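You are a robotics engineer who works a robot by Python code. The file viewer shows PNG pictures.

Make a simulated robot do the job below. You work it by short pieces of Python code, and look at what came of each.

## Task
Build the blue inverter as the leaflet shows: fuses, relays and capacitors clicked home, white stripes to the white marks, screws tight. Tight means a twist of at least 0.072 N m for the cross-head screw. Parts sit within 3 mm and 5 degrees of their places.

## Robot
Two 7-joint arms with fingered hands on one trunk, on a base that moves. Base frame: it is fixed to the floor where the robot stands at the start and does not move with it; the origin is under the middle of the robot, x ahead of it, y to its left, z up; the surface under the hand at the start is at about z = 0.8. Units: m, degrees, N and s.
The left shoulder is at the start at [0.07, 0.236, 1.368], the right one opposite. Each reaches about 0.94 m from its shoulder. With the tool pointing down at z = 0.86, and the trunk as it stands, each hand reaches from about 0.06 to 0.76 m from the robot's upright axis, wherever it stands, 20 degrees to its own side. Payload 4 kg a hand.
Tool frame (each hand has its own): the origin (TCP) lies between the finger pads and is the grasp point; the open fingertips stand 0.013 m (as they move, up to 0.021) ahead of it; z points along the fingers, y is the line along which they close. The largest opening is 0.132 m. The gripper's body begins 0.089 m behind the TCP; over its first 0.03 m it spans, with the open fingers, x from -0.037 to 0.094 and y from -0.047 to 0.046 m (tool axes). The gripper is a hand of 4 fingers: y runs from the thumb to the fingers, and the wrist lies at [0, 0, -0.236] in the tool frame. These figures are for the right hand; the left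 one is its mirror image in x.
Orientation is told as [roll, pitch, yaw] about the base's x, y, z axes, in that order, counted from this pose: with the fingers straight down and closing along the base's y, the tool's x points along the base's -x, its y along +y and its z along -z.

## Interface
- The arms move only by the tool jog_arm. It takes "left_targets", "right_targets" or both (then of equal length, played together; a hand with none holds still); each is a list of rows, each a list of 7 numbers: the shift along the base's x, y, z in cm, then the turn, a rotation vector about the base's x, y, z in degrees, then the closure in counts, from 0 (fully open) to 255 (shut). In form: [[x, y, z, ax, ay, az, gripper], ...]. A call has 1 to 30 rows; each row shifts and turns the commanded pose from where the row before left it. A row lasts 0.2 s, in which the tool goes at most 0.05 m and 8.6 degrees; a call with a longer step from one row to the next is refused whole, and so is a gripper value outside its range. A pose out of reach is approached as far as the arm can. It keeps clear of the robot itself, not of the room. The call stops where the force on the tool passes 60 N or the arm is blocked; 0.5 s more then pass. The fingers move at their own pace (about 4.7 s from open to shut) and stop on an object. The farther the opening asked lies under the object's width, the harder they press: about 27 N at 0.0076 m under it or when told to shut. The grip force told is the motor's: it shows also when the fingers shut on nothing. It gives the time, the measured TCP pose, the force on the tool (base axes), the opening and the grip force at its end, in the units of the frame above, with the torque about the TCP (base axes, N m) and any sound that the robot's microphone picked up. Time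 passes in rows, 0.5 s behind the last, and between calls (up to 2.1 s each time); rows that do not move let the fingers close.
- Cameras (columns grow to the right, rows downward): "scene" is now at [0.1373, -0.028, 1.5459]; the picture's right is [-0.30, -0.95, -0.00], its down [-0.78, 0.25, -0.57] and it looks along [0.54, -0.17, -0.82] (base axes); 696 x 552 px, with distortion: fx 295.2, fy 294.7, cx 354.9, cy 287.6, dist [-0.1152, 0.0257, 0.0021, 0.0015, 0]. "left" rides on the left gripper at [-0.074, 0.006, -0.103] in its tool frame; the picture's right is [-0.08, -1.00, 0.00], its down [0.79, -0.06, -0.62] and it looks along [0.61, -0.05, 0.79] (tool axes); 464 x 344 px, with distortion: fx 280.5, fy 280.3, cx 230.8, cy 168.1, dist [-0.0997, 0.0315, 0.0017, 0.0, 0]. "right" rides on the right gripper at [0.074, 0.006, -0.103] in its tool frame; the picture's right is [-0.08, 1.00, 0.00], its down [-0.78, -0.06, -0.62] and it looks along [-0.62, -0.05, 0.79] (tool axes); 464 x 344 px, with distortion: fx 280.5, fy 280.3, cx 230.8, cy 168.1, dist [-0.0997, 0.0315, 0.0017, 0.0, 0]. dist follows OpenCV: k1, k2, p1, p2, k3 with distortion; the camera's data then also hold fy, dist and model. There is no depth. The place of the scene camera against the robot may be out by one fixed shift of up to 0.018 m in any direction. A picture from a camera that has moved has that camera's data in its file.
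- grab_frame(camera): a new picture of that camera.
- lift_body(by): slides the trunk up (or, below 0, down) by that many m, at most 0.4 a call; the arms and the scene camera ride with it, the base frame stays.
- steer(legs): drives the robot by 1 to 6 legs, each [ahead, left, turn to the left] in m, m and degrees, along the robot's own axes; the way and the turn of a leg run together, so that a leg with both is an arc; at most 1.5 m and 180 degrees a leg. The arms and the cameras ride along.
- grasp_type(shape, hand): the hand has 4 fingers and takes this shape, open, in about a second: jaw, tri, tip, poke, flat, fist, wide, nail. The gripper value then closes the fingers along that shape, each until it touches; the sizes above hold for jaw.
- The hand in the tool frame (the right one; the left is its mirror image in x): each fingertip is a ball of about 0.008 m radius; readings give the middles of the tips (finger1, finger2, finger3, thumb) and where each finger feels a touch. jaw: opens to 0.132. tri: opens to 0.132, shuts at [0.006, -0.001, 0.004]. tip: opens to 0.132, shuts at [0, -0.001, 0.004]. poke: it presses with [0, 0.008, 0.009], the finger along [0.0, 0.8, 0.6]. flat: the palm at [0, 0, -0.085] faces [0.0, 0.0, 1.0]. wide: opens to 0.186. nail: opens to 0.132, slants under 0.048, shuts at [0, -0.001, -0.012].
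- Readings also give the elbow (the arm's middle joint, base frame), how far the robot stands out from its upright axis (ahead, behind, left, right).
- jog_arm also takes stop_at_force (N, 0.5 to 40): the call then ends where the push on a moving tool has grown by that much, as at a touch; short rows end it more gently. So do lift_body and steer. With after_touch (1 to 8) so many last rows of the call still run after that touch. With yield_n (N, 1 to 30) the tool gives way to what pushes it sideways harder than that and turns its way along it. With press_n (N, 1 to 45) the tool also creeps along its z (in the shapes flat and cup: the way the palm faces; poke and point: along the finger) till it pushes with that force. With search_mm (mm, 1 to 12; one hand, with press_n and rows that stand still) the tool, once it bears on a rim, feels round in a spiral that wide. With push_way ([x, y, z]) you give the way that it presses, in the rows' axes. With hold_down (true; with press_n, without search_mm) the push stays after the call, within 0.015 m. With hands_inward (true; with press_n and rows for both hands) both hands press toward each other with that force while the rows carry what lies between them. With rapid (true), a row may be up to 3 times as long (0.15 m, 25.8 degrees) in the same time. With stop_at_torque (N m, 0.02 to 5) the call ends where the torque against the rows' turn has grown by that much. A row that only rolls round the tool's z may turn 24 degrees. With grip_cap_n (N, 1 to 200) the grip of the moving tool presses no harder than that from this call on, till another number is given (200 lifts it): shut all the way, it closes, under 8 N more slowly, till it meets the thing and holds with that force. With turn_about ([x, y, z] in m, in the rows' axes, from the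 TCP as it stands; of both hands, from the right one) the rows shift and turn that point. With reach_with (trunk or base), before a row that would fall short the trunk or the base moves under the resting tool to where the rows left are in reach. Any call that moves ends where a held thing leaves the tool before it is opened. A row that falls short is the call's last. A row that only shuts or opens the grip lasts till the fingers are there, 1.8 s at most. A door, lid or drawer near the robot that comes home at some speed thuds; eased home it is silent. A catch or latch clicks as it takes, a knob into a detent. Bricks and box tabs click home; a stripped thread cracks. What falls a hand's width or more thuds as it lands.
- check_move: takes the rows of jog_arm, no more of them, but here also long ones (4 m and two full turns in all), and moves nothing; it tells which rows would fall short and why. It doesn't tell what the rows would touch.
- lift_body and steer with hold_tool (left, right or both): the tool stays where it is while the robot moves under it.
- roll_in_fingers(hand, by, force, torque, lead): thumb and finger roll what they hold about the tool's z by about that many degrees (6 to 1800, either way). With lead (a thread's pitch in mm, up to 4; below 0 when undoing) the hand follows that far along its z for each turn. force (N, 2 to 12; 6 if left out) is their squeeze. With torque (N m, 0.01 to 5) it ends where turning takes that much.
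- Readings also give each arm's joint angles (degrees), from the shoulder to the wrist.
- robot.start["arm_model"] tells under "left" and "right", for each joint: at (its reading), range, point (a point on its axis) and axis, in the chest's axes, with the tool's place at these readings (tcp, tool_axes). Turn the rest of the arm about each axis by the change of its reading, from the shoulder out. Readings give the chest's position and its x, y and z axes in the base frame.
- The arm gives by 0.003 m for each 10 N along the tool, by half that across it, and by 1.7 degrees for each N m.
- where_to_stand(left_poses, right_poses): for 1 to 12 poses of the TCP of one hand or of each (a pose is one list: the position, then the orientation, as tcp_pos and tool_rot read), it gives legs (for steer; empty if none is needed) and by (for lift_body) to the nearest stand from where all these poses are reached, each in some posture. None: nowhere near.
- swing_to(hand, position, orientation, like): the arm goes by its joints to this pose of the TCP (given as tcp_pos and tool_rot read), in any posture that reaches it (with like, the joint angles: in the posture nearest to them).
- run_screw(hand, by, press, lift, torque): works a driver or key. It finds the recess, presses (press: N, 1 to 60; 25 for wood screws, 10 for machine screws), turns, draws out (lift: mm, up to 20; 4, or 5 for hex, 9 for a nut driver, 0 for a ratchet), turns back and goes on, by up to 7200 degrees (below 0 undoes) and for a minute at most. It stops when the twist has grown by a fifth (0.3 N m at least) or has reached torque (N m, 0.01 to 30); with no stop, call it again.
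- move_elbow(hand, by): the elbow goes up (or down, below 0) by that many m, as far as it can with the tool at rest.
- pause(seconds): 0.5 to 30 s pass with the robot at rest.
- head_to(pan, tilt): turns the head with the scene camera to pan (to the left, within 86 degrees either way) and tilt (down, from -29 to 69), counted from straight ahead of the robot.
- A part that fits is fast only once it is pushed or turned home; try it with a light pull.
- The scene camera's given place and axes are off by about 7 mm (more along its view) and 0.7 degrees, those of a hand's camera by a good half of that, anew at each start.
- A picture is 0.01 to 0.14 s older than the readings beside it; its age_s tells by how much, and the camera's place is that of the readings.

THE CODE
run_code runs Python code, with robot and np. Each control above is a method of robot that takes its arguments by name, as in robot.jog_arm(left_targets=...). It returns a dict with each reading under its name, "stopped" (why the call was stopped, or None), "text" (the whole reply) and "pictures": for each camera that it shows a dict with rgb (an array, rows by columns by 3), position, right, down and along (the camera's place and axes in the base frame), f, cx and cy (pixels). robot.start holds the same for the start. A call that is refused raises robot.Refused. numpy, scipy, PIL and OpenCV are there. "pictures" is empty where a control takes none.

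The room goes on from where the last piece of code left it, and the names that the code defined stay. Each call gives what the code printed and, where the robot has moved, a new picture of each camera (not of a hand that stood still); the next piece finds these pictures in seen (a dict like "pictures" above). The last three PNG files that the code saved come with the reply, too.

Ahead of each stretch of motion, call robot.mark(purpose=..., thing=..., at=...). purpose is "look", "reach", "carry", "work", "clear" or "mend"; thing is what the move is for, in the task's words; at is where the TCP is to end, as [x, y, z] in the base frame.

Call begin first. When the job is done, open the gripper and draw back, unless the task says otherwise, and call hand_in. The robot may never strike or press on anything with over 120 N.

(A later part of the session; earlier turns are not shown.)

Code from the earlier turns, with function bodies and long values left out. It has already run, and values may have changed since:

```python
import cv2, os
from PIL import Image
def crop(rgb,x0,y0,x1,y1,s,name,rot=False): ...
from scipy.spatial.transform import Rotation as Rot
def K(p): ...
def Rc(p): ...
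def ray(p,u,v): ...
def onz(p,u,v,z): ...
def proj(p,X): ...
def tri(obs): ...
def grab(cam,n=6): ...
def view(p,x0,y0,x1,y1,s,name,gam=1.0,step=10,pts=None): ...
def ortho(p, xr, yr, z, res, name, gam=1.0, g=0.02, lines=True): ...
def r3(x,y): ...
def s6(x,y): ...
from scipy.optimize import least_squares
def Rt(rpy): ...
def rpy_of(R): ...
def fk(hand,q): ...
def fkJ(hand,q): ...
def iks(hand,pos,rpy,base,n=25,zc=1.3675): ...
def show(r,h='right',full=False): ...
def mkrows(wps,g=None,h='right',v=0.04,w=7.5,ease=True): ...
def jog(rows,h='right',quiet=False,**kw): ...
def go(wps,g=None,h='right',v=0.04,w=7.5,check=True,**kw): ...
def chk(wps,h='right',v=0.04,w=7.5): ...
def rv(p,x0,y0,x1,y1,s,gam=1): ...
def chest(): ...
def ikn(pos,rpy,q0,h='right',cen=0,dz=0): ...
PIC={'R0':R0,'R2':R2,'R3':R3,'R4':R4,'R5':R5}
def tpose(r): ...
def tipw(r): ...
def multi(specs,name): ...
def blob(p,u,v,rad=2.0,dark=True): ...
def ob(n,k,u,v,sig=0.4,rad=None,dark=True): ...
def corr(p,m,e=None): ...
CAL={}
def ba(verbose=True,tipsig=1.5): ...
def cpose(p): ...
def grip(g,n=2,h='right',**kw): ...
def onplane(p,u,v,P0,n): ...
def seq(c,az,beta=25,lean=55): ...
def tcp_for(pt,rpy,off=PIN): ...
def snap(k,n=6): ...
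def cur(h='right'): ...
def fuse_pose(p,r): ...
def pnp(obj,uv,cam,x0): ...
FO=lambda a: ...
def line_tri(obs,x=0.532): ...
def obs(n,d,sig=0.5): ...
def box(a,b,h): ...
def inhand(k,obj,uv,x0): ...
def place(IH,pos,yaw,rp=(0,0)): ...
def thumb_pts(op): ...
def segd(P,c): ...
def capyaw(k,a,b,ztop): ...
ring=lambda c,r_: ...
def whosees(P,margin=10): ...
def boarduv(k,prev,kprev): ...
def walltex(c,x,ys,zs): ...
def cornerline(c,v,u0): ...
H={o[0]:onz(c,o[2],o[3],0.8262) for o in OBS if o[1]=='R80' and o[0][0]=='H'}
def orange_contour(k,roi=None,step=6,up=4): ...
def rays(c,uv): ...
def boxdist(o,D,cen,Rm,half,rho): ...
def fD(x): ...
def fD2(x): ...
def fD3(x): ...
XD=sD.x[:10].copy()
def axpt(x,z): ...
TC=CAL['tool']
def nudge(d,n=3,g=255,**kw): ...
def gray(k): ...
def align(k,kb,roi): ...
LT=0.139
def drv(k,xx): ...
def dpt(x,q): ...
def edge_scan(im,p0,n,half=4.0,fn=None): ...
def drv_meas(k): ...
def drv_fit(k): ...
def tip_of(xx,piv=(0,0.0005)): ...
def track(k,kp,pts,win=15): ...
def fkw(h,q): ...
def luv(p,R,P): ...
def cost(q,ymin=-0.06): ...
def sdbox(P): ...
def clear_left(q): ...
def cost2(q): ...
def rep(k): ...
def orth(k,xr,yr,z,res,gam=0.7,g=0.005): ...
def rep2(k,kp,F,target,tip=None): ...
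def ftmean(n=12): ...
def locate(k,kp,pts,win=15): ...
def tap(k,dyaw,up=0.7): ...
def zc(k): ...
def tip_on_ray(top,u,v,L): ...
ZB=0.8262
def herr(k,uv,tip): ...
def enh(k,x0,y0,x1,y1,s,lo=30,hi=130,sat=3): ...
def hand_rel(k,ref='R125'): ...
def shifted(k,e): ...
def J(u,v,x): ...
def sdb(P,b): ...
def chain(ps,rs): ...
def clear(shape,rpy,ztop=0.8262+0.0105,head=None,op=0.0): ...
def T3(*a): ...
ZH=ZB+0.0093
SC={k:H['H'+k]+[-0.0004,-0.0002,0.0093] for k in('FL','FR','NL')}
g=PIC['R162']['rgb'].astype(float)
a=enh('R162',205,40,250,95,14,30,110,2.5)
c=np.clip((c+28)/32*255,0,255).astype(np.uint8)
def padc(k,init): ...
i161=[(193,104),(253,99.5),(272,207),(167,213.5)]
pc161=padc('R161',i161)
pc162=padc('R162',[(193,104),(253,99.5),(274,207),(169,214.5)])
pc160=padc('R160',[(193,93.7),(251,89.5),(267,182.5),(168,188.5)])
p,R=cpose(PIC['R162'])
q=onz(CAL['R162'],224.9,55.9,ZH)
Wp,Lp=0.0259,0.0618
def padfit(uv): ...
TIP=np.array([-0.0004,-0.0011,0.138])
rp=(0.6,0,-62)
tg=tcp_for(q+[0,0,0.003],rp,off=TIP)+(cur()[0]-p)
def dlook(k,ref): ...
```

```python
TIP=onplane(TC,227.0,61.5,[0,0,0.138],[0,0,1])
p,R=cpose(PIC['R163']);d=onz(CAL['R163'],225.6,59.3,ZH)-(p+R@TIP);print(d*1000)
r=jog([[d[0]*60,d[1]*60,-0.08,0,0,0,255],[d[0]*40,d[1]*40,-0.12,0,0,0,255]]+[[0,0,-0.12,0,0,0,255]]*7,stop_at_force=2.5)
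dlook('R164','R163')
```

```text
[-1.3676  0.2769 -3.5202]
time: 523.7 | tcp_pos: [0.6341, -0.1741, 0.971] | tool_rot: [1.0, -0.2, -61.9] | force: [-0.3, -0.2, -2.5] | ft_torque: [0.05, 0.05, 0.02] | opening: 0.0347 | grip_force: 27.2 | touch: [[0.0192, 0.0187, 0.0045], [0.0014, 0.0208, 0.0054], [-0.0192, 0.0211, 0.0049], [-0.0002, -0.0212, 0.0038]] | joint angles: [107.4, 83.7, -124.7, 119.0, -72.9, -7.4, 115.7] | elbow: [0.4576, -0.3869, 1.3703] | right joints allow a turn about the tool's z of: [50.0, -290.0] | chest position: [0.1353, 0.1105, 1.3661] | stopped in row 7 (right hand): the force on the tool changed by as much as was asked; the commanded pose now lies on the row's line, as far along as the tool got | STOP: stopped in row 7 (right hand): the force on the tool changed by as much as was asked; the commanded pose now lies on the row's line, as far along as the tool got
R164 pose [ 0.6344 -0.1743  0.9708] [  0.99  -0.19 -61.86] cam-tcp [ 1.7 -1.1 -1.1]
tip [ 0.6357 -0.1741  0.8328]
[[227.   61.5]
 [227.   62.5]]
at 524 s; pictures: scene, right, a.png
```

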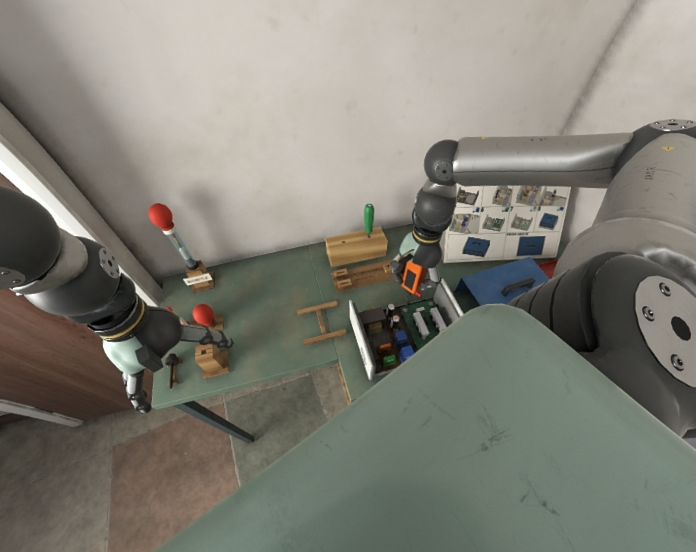

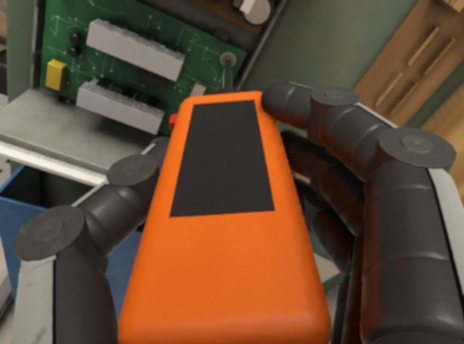

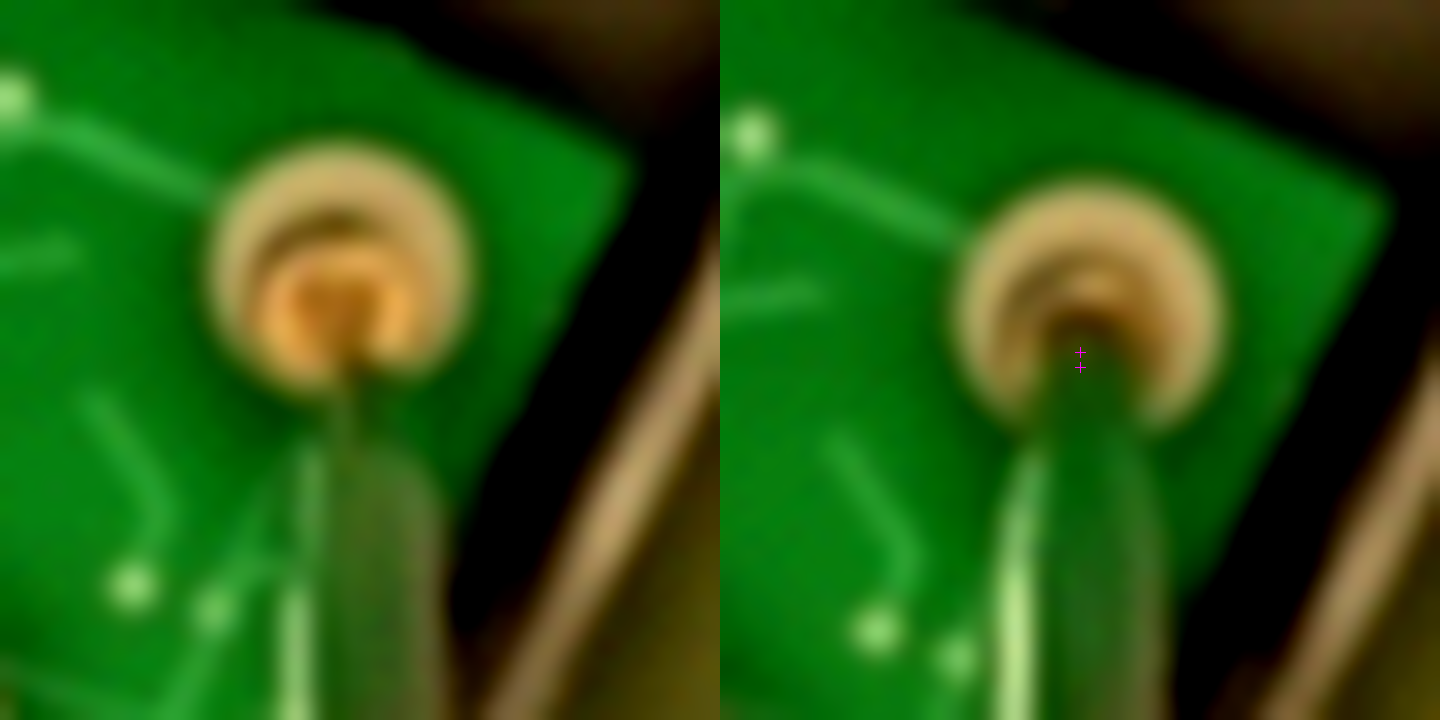

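```python
r=jog([[0,0,0,0,0,0,255]]*14,press_n=14,push_way=[0,0,-1])
dlook('R165','R164')
```

```text
time: 526.8 | tcp_pos: [0.6352, -0.1711, 0.9674] | tool_rot: [1.2, -0.3, -61.8] | force: [0.1, 0.4, 9.7] | mean force: [-0.54, 0.11, 8.96] | ft_torque: [-0.05, 0.09, 0.0] | opening: 0.0352 | grip_force: 26.9 | touch: [[0.0192, 0.0188, 0.0044], [-0.0002, 0.0211, 0.0043], [-0.0193, 0.0214, 0.0053], [0.0, -0.021, 0.0027]] | joint angles: [106.5, 83.1, -124.8, 118.5, -71.9, -7.7, 115.5] | elbow: [0.4615, -0.3831, 1.3683] | right joints allow a turn about the tool's z of: [50.0, -280.0] | chest position: [0.1337, 0.1102, 1.3654] | STOP: None
R165 pose [ 0.6354 -0.1714  0.9671] [  1.08  -0.24 -61.27] cam-tcp [ 1.4 -2.1 -1.8]
tip [ 0.6371 -0.1713  0.8291]
[[227.   61.5]
 [227.1  63.9]]
at 528 s; pictures: scene, right, a.png
```

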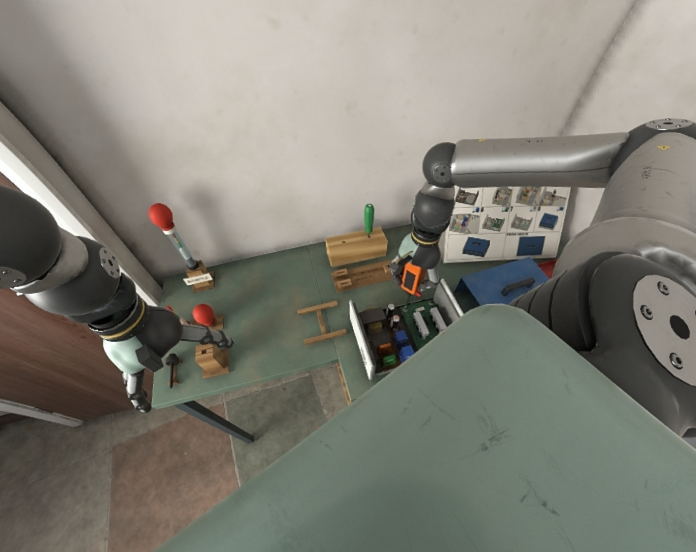

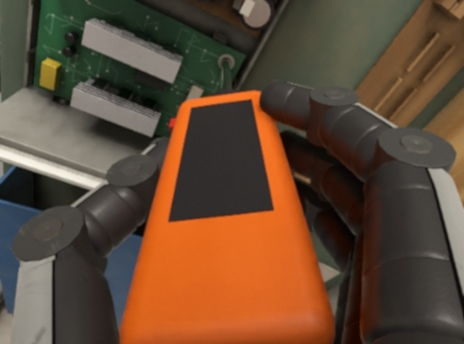

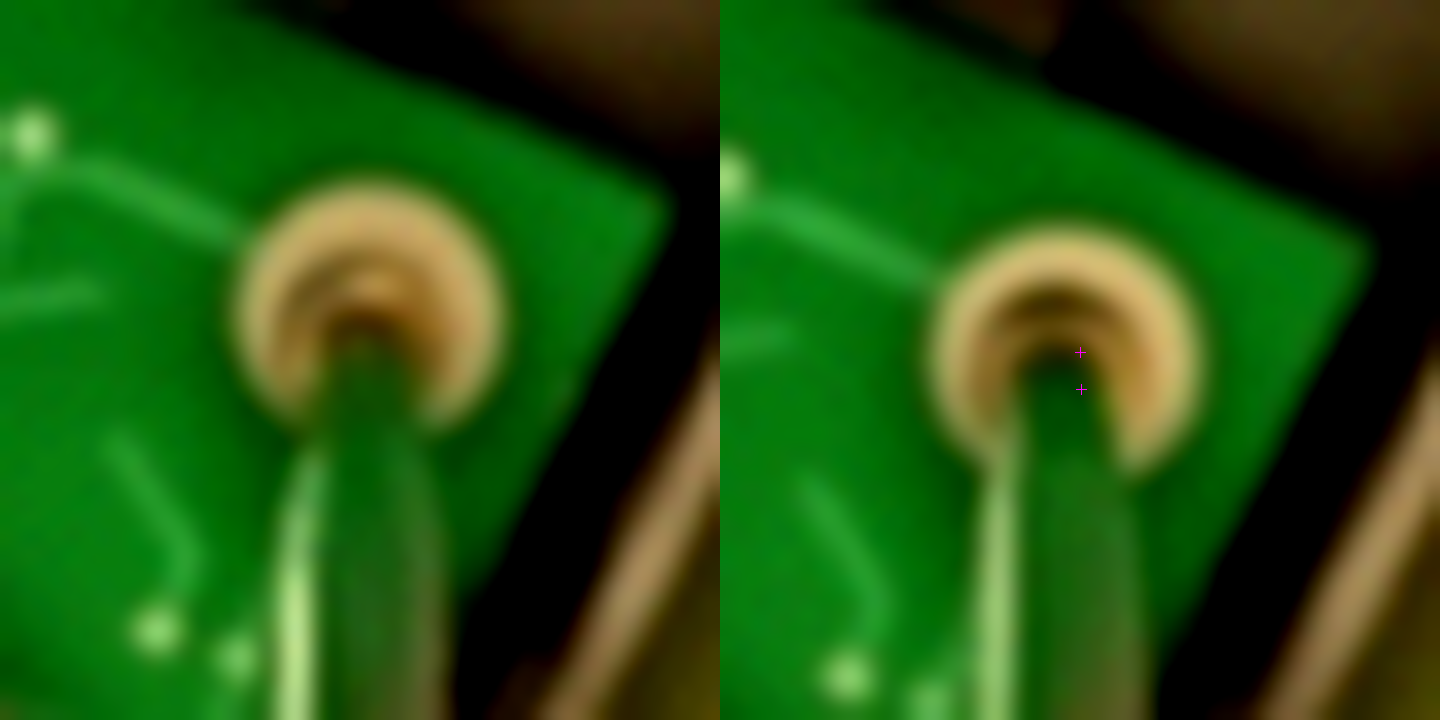

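```python
pc=padc('R165',[(191,107),(251,99),(273,210),(168,221)]);print(padfit(pc))
f=robot.grab_frame(camera='right');print(f['text'][:1500])
r=jog([[0,0,0,0,0,0,255]]*8,press_n=14,push_way=[0,0,-1])
dlook('R166','R165')
pc=padc('R166',pc);print(padfit(pc))
```

```text
(array([ 0.0205,  0.0002, -0.0204,  1.0195,  0.9262, -1.5158]), array([ 0.0019, -0.0021,  0.1379]), np.float64(0.7442159424765293))
taken
time: 529.8 | tcp_pos: [0.6362, -0.1718, 0.9659] | tool_rot: [1.0, -0.2, -60.9] | force: [-1.7, 0.8, 9.3] | mean force: [-0.31, -0.25, 10.42] | ft_torque: [-0.02, 0.08, 0.49] | opening: 0.0357 | grip_force: 26.6 | touch: [[0.0189, 0.019, 0.0048], [-0.0004, 0.0211, 0.0051], [-0.0191, 0.0216, 0.0051], [-0.0002, -0.0206, 0.0033]] | joint angles: [106.3, 83.0, -124.8, 118.3, -71.7, -7.7, 114.4] | elbow: [0.4583, -0.3831, 1.3668] | right joints allow a turn about the tool's z of: [50.0, -280.0] | chest position: [0.1335, 0.1104, 1.3654] | STOP: None
R166 pose [ 0.6363 -0.1718  0.9659] [  0.96  -0.21 -60.87] cam-tcp [ 0.9 -0.1 -0.2]
tip [ 0.6377 -0.1717  0.8279]
[[227.   61.5]
 [227.1  64.3]]
(array([ 0.0205, -0.0001, -0.0205,  0.9968,  0.8529, -2.6253]), array([ 0.0017, -0.002 ,  0.1378]), np.float64(0.7139911802962331))
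at 530 s; pictures: scene, a.png
```

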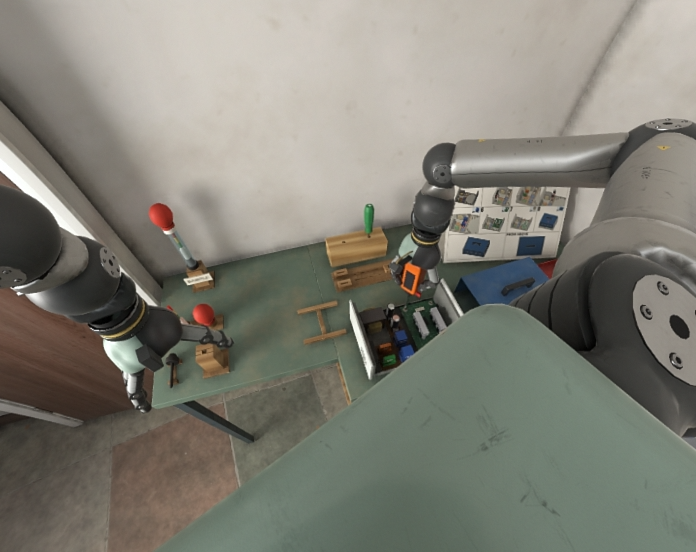

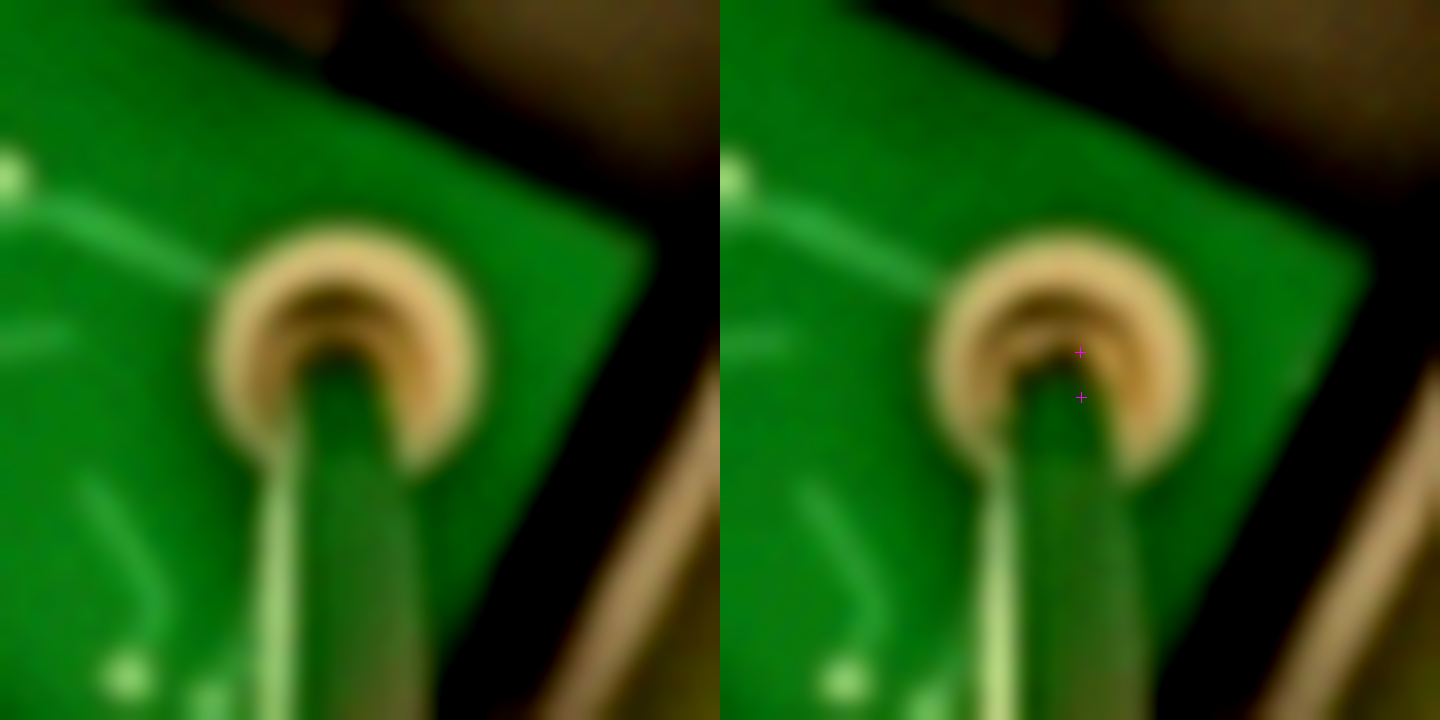

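```python
print([k for k in r.keys()])
rp=(0.8,0,-62)
tg=tcp_for(SC['FR']+[0,0.0005,0.014],rp,off=TIP)
robot.mark(purpose='work',thing='screw',at=[0.633,-0.255,0.966])
p,R=cur()
rows=[[0,0,0.3,0,0,0,255]]+mkrows([(p+[-0.001,-0.001,0.014],None),((p+tg)/2+[0,0.01,0.02],rp),(tg,rp)],v=0.016)
jog(rows)
dlook('R167','R166');snap('S167')
p,R=cpose(PIC['R167'])
pts=[H['HFL'],H['HFL']+[0,0,0.0044],H['HFL']+[0,0,0.0093]];print(proj(CAL['R167'],pts))
view(CAL['R167'],0,0,464,200,3,'b.png',gam=0.7,step=20,pts=pts)
```

```text
['stopped', 'text', 'time', 'left_tcp_pos', 'left_tool_rot', 'left_force', 'left_mean force', 'left_ft_torque', 'left_opening', 'left_grip_force', 'left_shape', 'left_fingertips', 'left_joint angles', 'left_elbow', 'right_tcp_pos', 'right_tool_rot', 'right_force', 'right_mean force', 'right_ft_torque', 'right_opening', 'right_grip_force', 'right_shape', 'right_fingertips', 'right_touch', 'right_joint angles', 'right_elbow', "right joints allow a turn about the tool's z of", 'trunk travel left (down, up)', 'robot x, y, heading', 'stands out', 'chest position', 'chest axes', 'head pan, tilt', 'pictures']
time: 532.1 | tcp_pos: [0.6327, -0.258, 0.9837] | tool_rot: [0.7, 0.2, -63.0] | force: [-0.4, 0.2, -3.1] | ft_torque: [-0.01, 0.01, 0.01] | opening: 0.0349 | grip_force: 26.8 | touch: [[0.0188, 0.0189, 0.0043], [0.0003, 0.0215, 0.0046], [-0.0184, 0.0207, 0.0042], [-0.0008, -0.0203, 0.0027]] | joint angles: [108.1, 95.6, -118.9, 113.5, -79.9, -6.0, 100.9] | elbow: [0.3974, -0.4132, 1.3497] | right joints allow a turn about the tool's z of: [70.0, -270.0] | chest position: [0.1348, 0.1103, 1.3659] | STOP: None
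R167 pose [ 0.6329 -0.2579  0.9838] [  0.69   0.19 -62.93] cam-tcp [1.  0.4 0.9]
tip [ 0.6332 -0.2573  0.8458]
[[227.   61.5]
 [226.9  58. ]]
[[273.4107 -44.2711]
 [274.2538 -44.4087]
 [275.2284 -44.5676]]
at 532 s; pictures: scene, right, a.png, b.png
```

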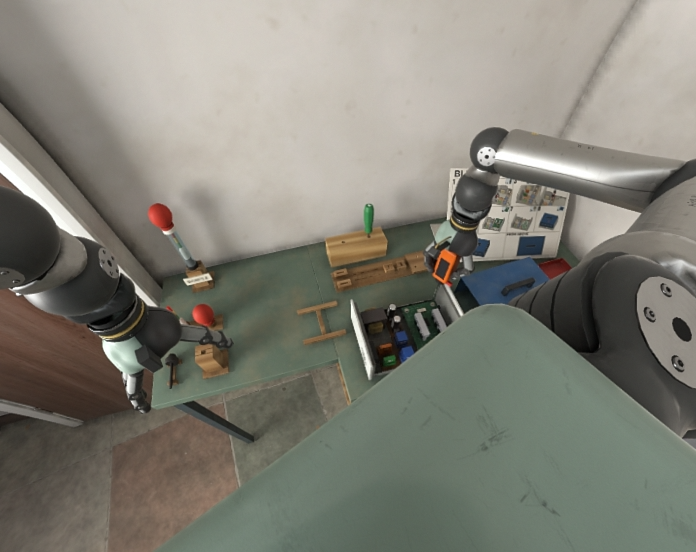

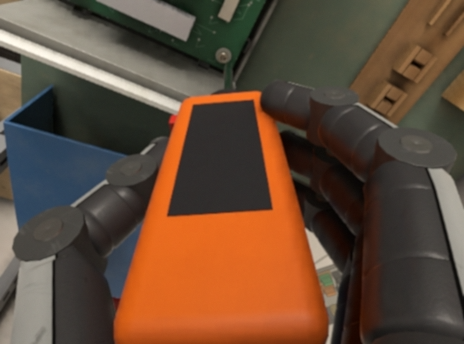

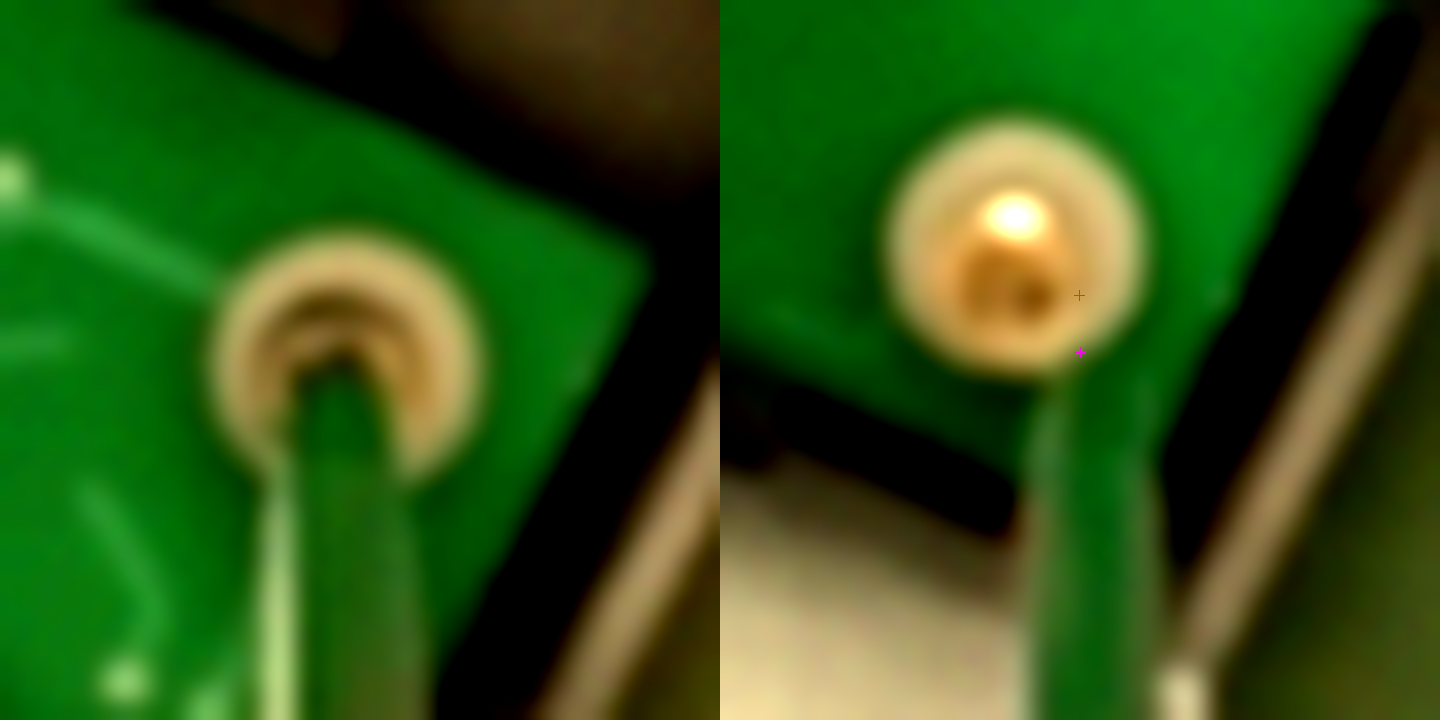

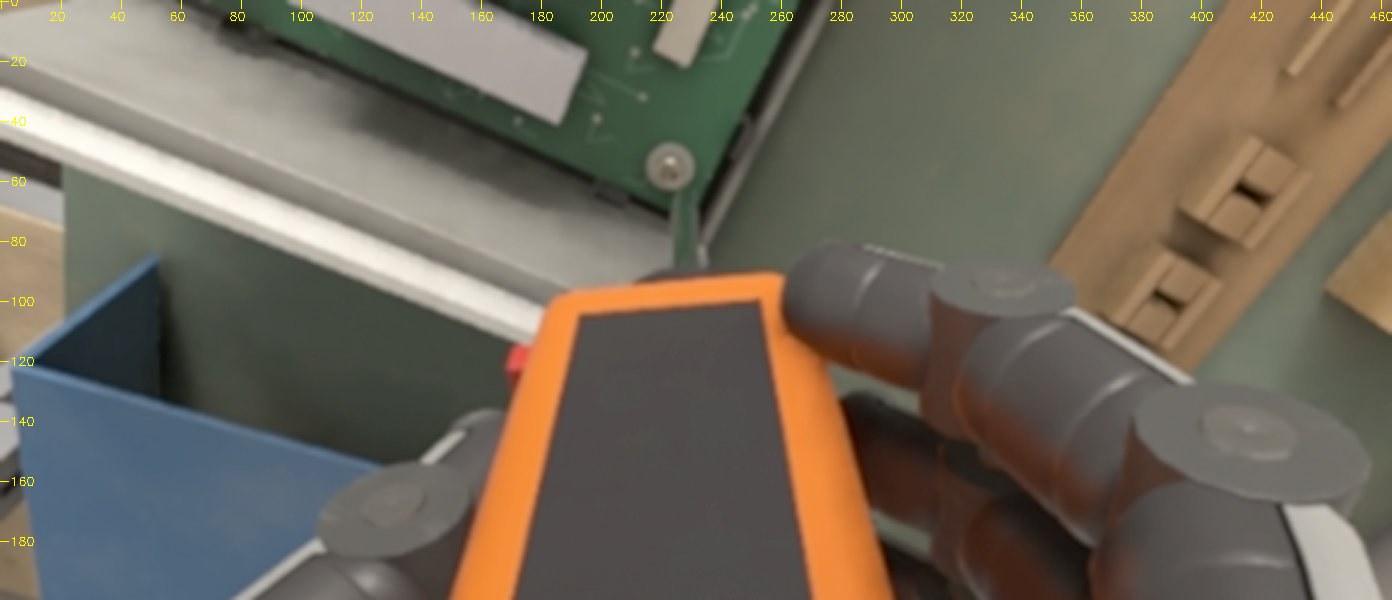

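```python
TIP0=TIP.copy();t162=padfit(pc162)[1]
def newtip(k):
    global pc
    pc=padc(k,pc);pc=padc(k,pc);x,t,e=padfit(pc);print('pad',x.round(4),'tip',(TIP0+t-t162).round(4));return TIP0+t-t162
pc=np.array([(193,105),(253,99.5),(272,208),(167,216)]);TIP=newtip('R167');print(proj(TC,[TIP]))
p,R=cpose(PIC['R167']);d=onz(CAL['R167'],222.6,57.7,ZH)-(p+R@TIP);print(d*1000)
nudge(d+[0,0,0.0025],3,stop_at_force=3)
dlook('R168','R167')
```

```text
pad [ 0.0206 -0.0001 -0.0198  0.1201  0.8682 -0.7089] tip [ 0.     -0.0006  0.1377]
[[227.5617  61.3906]]
[ -3.9229  -1.5321 -10.5923]
time: 533.0 | tcp_pos: [0.6268, -0.2591, 0.9773] | tool_rot: [0.6, 0.2, -63.0] | force: [0.0, -0.1, -3.7] | ft_torque: [0.01, 0.0, -0.03] | opening: 0.0354 | grip_force: 27.1 | touch: [[0.019, 0.0193, 0.0047], [0.0002, 0.0209, 0.0056], [-0.0187, 0.0209, 0.0052], [0.0002, -0.0214, 0.0029]] | joint angles: [107.1, 96.1, -119.5, 113.7, -78.5, -6.7, 100.4] | elbow: [0.3914, -0.4148, 1.3479] | right joints allow a turn about the tool's z of: [70.0, -270.0] | chest position: [0.1346, 0.1104, 1.3659] | STOP: None
R168 pose [ 0.627  -0.2591  0.9772] [  0.63   0.21 -62.97] cam-tcp [ 1.5  0.1 -0.7]
tip [ 0.6276 -0.2582  0.8395]
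[[227.6  61.4]
 [227.5  60. ]]
at 533 s; pictures: scene, right, a.png
```

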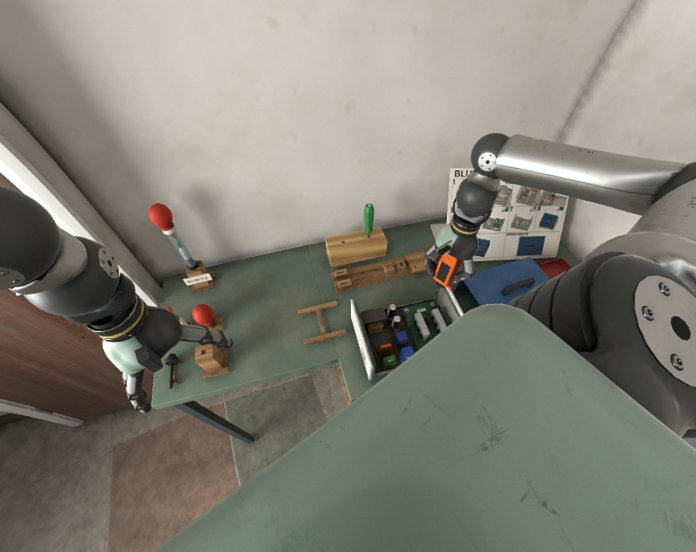

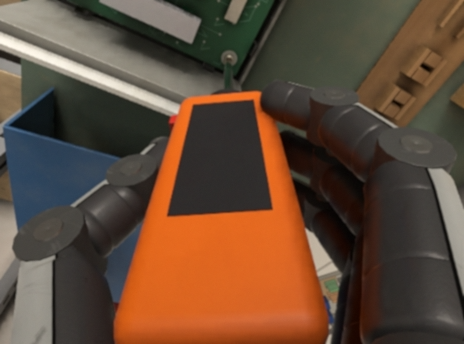

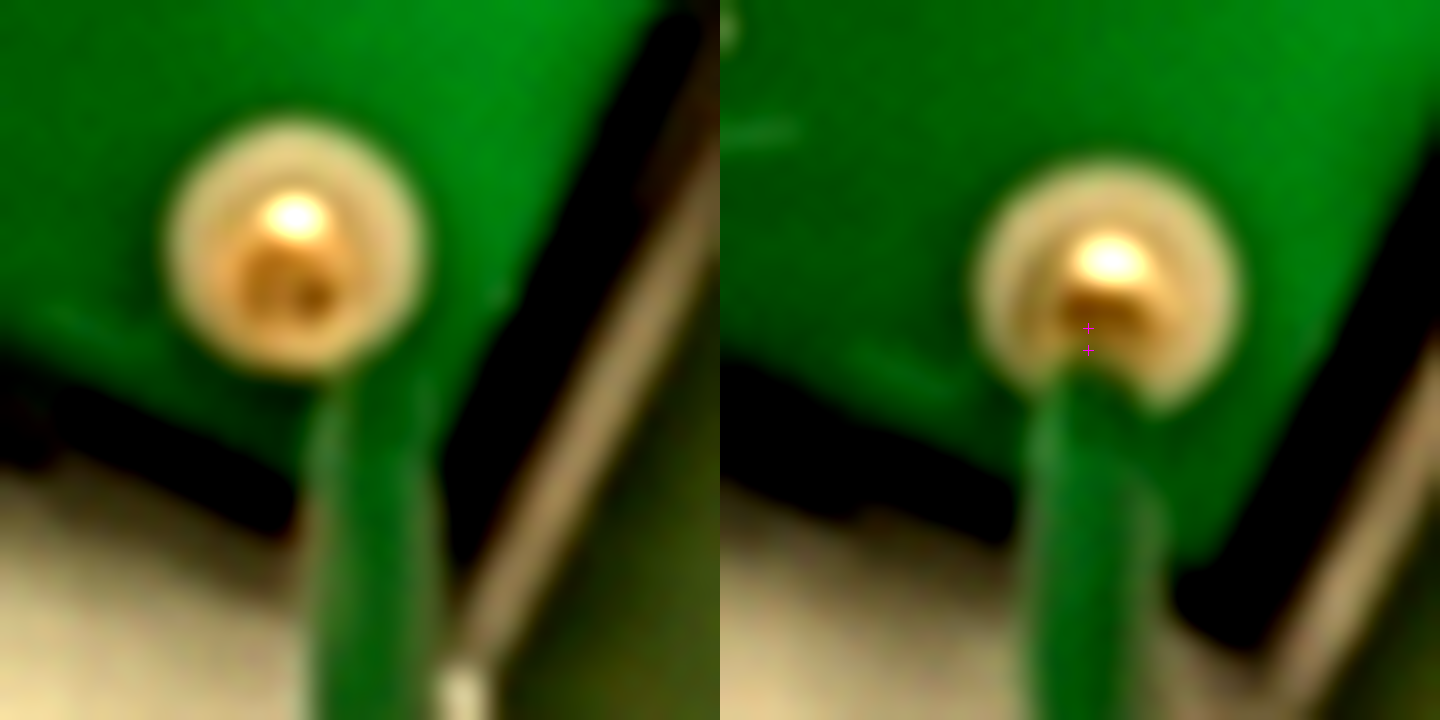

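```python
snap('S168',10)
multi([(CAL[k],330,270,480,390,4.5,0.8) for k in ('S159','S162','S167','S168')],'a.png')
```

```text
at 533 s; pictures: a.png
```

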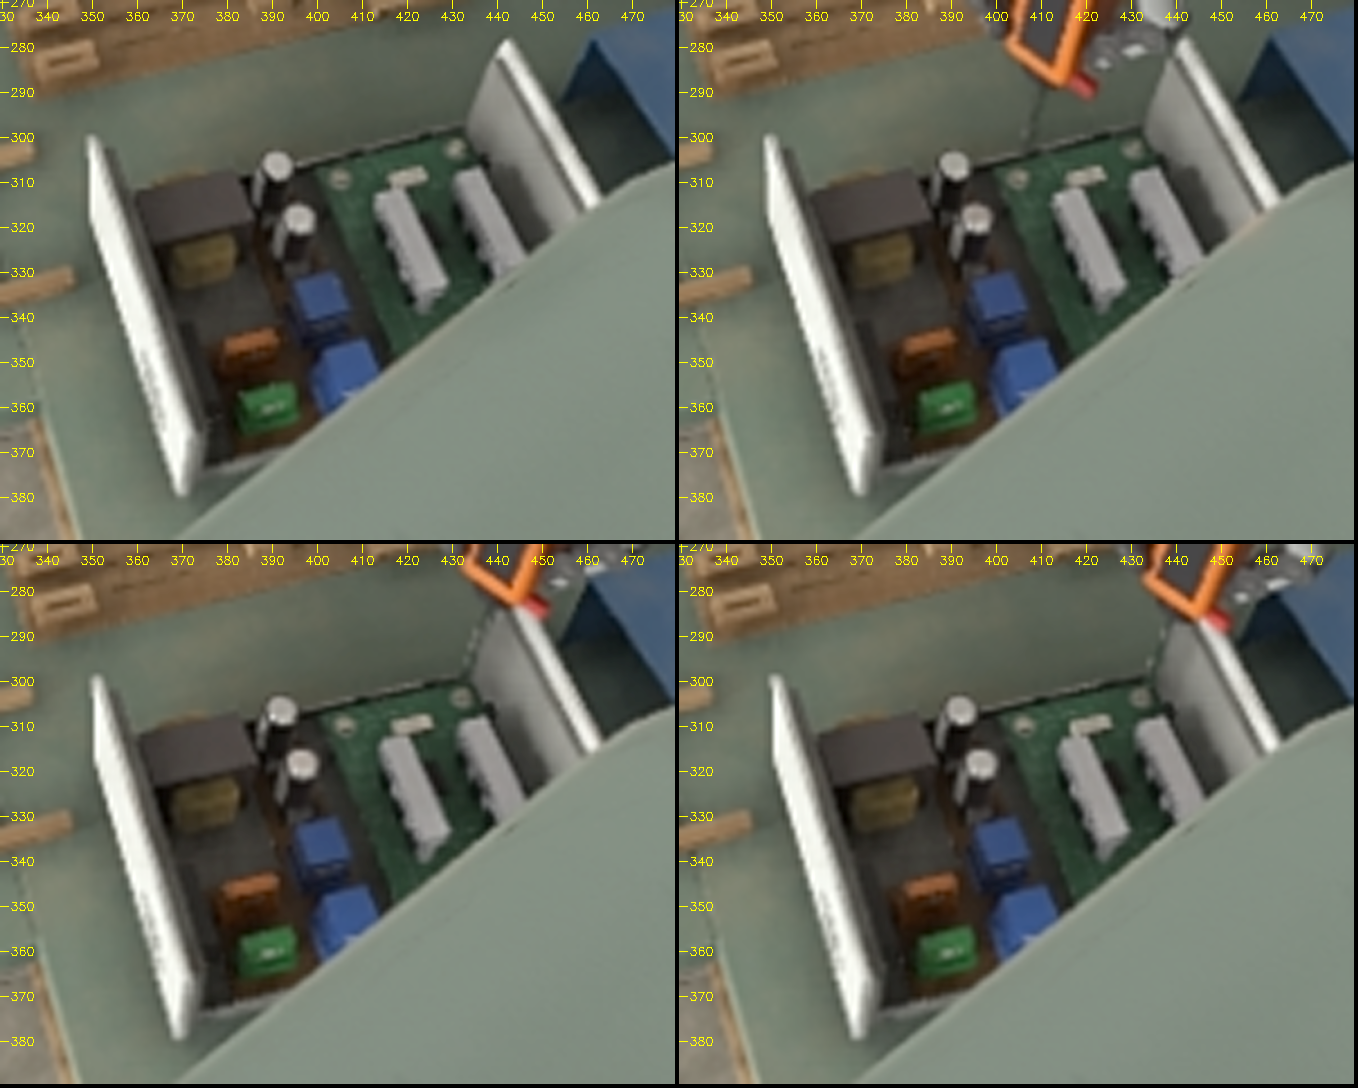

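```python
p,R=cpose(PIC['R168']);d=onz(CAL['R168'],228.6,60.3,ZH)-(p+R@TIP);print(d*1000)
r=jog([[d[0]*60,d[1]*60,-0.1,0,0,0,255],[d[0]*40,d[1]*40,-0.15,0,0,0,255]]+[[0,0,-0.12,0,0,0,255]]*7,stop_at_force=2.5)
dlook('R169','R168')
```

```text
[ 0.9168  0.1193 -3.9557]
time: 535.0 | tcp_pos: [0.628, -0.2586, 0.97] | tool_rot: [0.5, 0.2, -63.0] | force: [0.2, -0.2, -2.0] | ft_torque: [0.0, 0.01, -0.01] | opening: 0.0354 | grip_force: 27.1 | touch: [[0.0192, 0.0196, 0.0056], [-0.0009, 0.0212, 0.0047], [-0.0198, 0.0213, 0.0055], [0.0, -0.0219, 0.003]] | joint angles: [106.3, 95.6, -120.1, 113.1, -77.1, -6.9, 100.1] | elbow: [0.3939, -0.4131, 1.3471] | right joints allow a turn about the tool's z of: [70.0, -270.0] | chest position: [0.1346, 0.1105, 1.3659] | stopped in row 7 (right hand): the force on the tool changed by as much as was asked; the commanded pose now lies on the row's line, as far along as the tool got | STOP: stopped in row 7 (right hand): the force on the tool changed by as much as was asked; the commanded pose now lies on the row's line, as far along as the tool got
R169 pose [ 0.6284 -0.2586  0.97  ] [  0.58   0.19 -62.98] cam-tcp [ 2.4  0.2 -0.3]
tip [ 0.6288 -0.2577  0.8322]
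[[227.6  61.4]
 [227.6  62.6]]
at 535 s; pictures: scene, right, a.png
```

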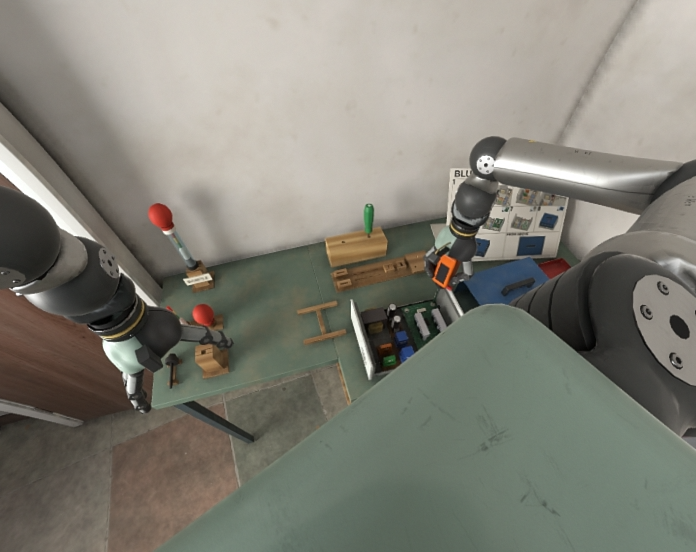

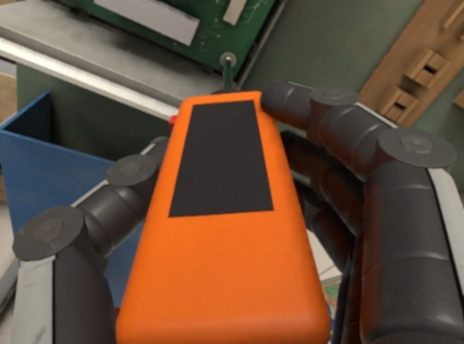

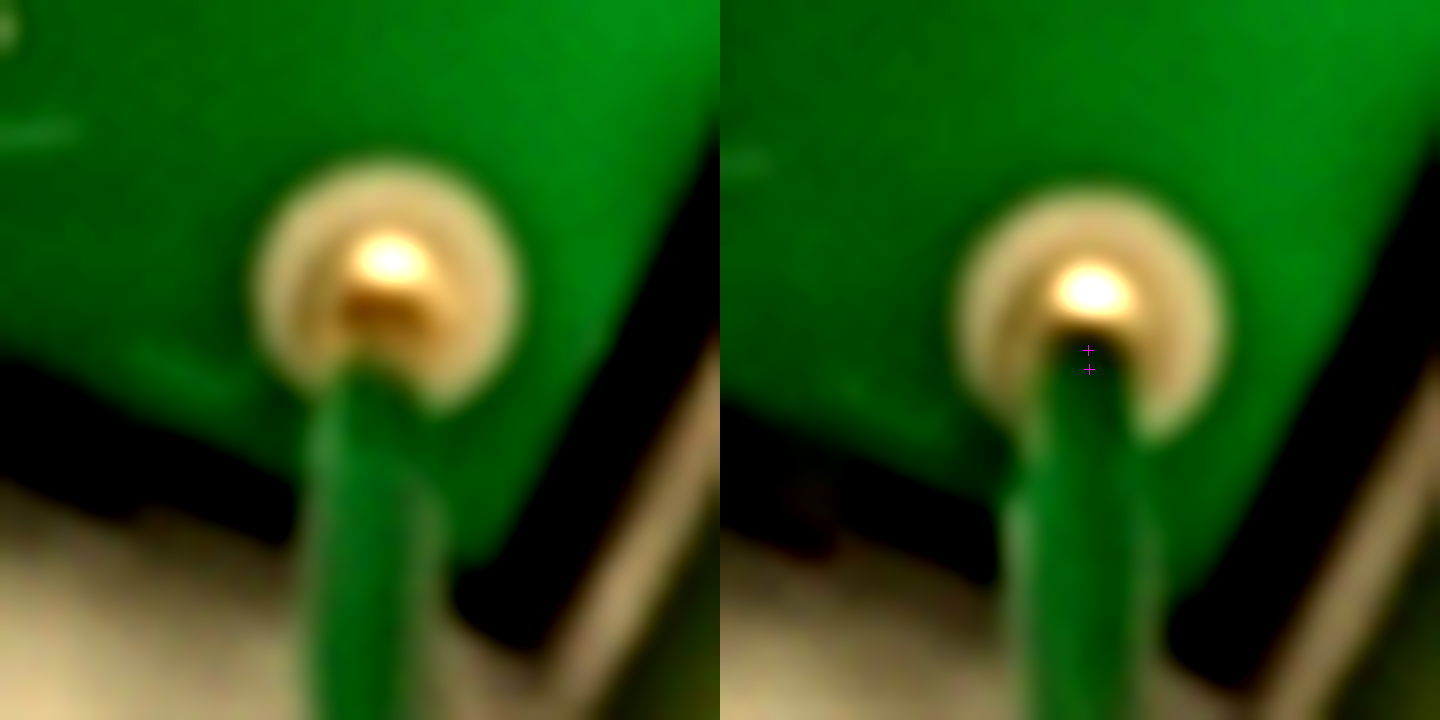

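```python
r=jog([[-0.04,-0.05,0,0,0,0,255]]*2+[[0,0,0,0,0,0,255]]*19,press_n=14,push_way=[0,0,-1])
dlook('R170','R169');newtip('R170');snap('S170',10)
```

```text
time: 539.4 | tcp_pos: [0.6284, -0.2585, 0.9657] | tool_rot: [0.8, 0.0, -61.7] | force: [-1.9, 2.0, 9.9] | mean force: [-0.51, 0.05, 9.38] | ft_torque: [0.04, 0.01, 0.66] | opening: 0.0352 | grip_force: 27.2 | touch: [[0.0192, 0.0191, 0.0049], [-0.0008, 0.021, 0.0055], [-0.0194, 0.0204, 0.0047], [0.0007, -0.0208, 0.003]] | joint angles: [105.4, 95.3, -120.4, 112.6, -75.6, -7.1, 98.5] | elbow: [0.3948, -0.4133, 1.3489] | right joints allow a turn about the tool's z of: [70.0, -270.0] | chest position: [0.1333, 0.11, 1.3661] | heard: click | STOP: None
R170 pose [ 0.6286 -0.2583  0.9656] [  0.82   0.1  -61.72] cam-tcp [ 1.2  1.  -0.5]
tip [ 0.6296 -0.2574  0.8279]
[[227.6  61.4]
 [227.6  64.2]]
pad [ 0.0204 -0.0005 -0.0206  0.65    1.0313 -3.3392] tip [ 0.0002 -0.0016  0.137 ]
at 539 s; pictures: scene, right, a.png
```

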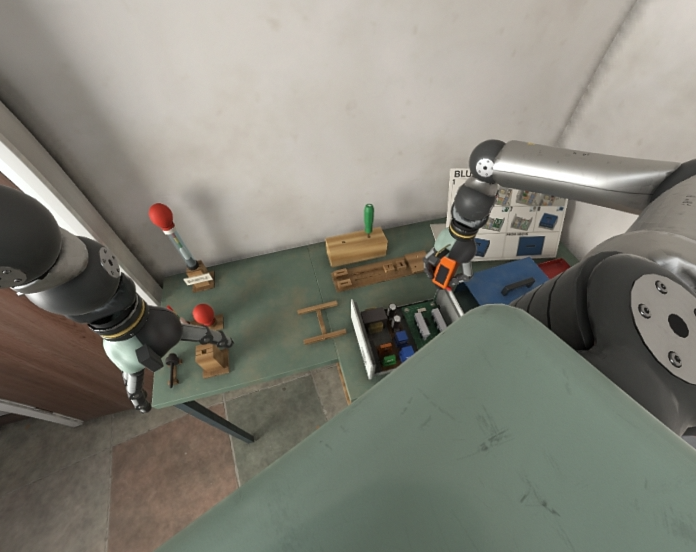

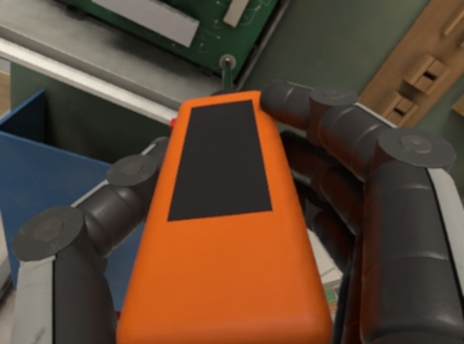

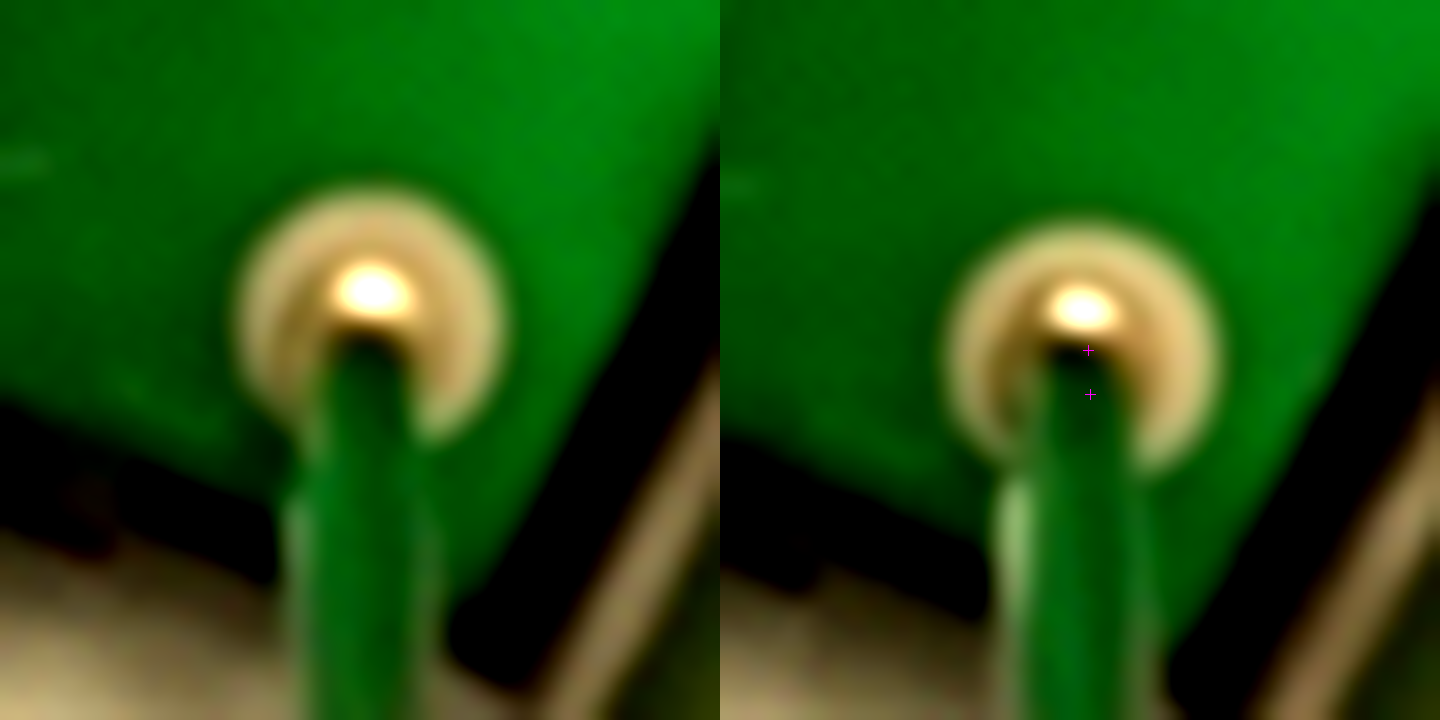

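```python
p,R=cur();NL=SC['NL']+[-0.002,0.0015,0]
for yaw in (-58,-30,0):
    rp=(0.6,0,yaw);tg=tcp_for(NL+[0,0,0.014],rp,off=TIP)
    print(yaw);chk([(p+[0,0,0.02],(0.6,0,-58)),((0.612,-0.24,1.012),(0.6,0,-58)),((0.53,-0.178,1.012),rp),(tg+[0.004,0,0.012],rp),(tg,rp),(tg-[0,0,0.025],rp)])
print(robot.start['arm_model']['right'])
```

```text
-58
7 every row is in reach
right fingertips at the last pose, as now bent (base frame): [[0.505, -0.139, 0.951], [0.521, -0.156, 0.951], [0.531, -0.177, 0.951], [0.474, -0.184, 0.953]]
-30
8 every row is in reach
right fingertips at the last pose, as now bent (base frame): [[0.49, -0.14, 0.951], [0.512, -0.147, 0.951], [0.53, -0.161, 0.951], [0.484, -0.193, 0.953]]
0
12 every row is in reach
right fingertips at the last pose, as now bent (base frame): [[0.476, -0.148, 0.951], [0.499, -0.144, 0.951], [0.522, -0.146, 0.951], [0.498, -0.198, 0.953]]
{'at': [-19.26, 131.34, 7.19, 123.94, -53.67, 22.5, 51.37], 'range': [[-66.0, 170.0], [-23.0, 147.0], [-147.0, 147.0], [2.0, 144.0], [-84.0, 84.0], [-115.0, 115.0], [-172.0, 172.0]], 'point': [[0.0659, -0.1607, 0.0007], [0.0659, -0.234, 0.0007], [0.0884, -0.3121, 0.0659], [0.1714, -0.4919, 0.2105], [0.3852, -0.3735, 0.07], [0.4091, -0.3924, -0.0023], [0.4093, -0.3924, -0.0573]], 'axis': [[0.0, -1.0, 0.0011], [-0.945, 0.0004, 0.3271], [0.2161, -0.7501, 0.625], [0.1254, 0.6562, 0.7441], [0.7199, -0.5763, 0.3869], [0.6243, 0.7812, 0.0022], [0.0049, -0.0012, -1.0]], 'slides': [False, False, False, False, False, False, False], 'tcp': [0.4102, -0.3926, -0.2387], 'tool_axes': [[-1.0, 0.0, -0.0049], [0.0, 1.0, -0.0012], [0.0049, -0.0012, -1.0]]}
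at 539 s; pictures: scene
```

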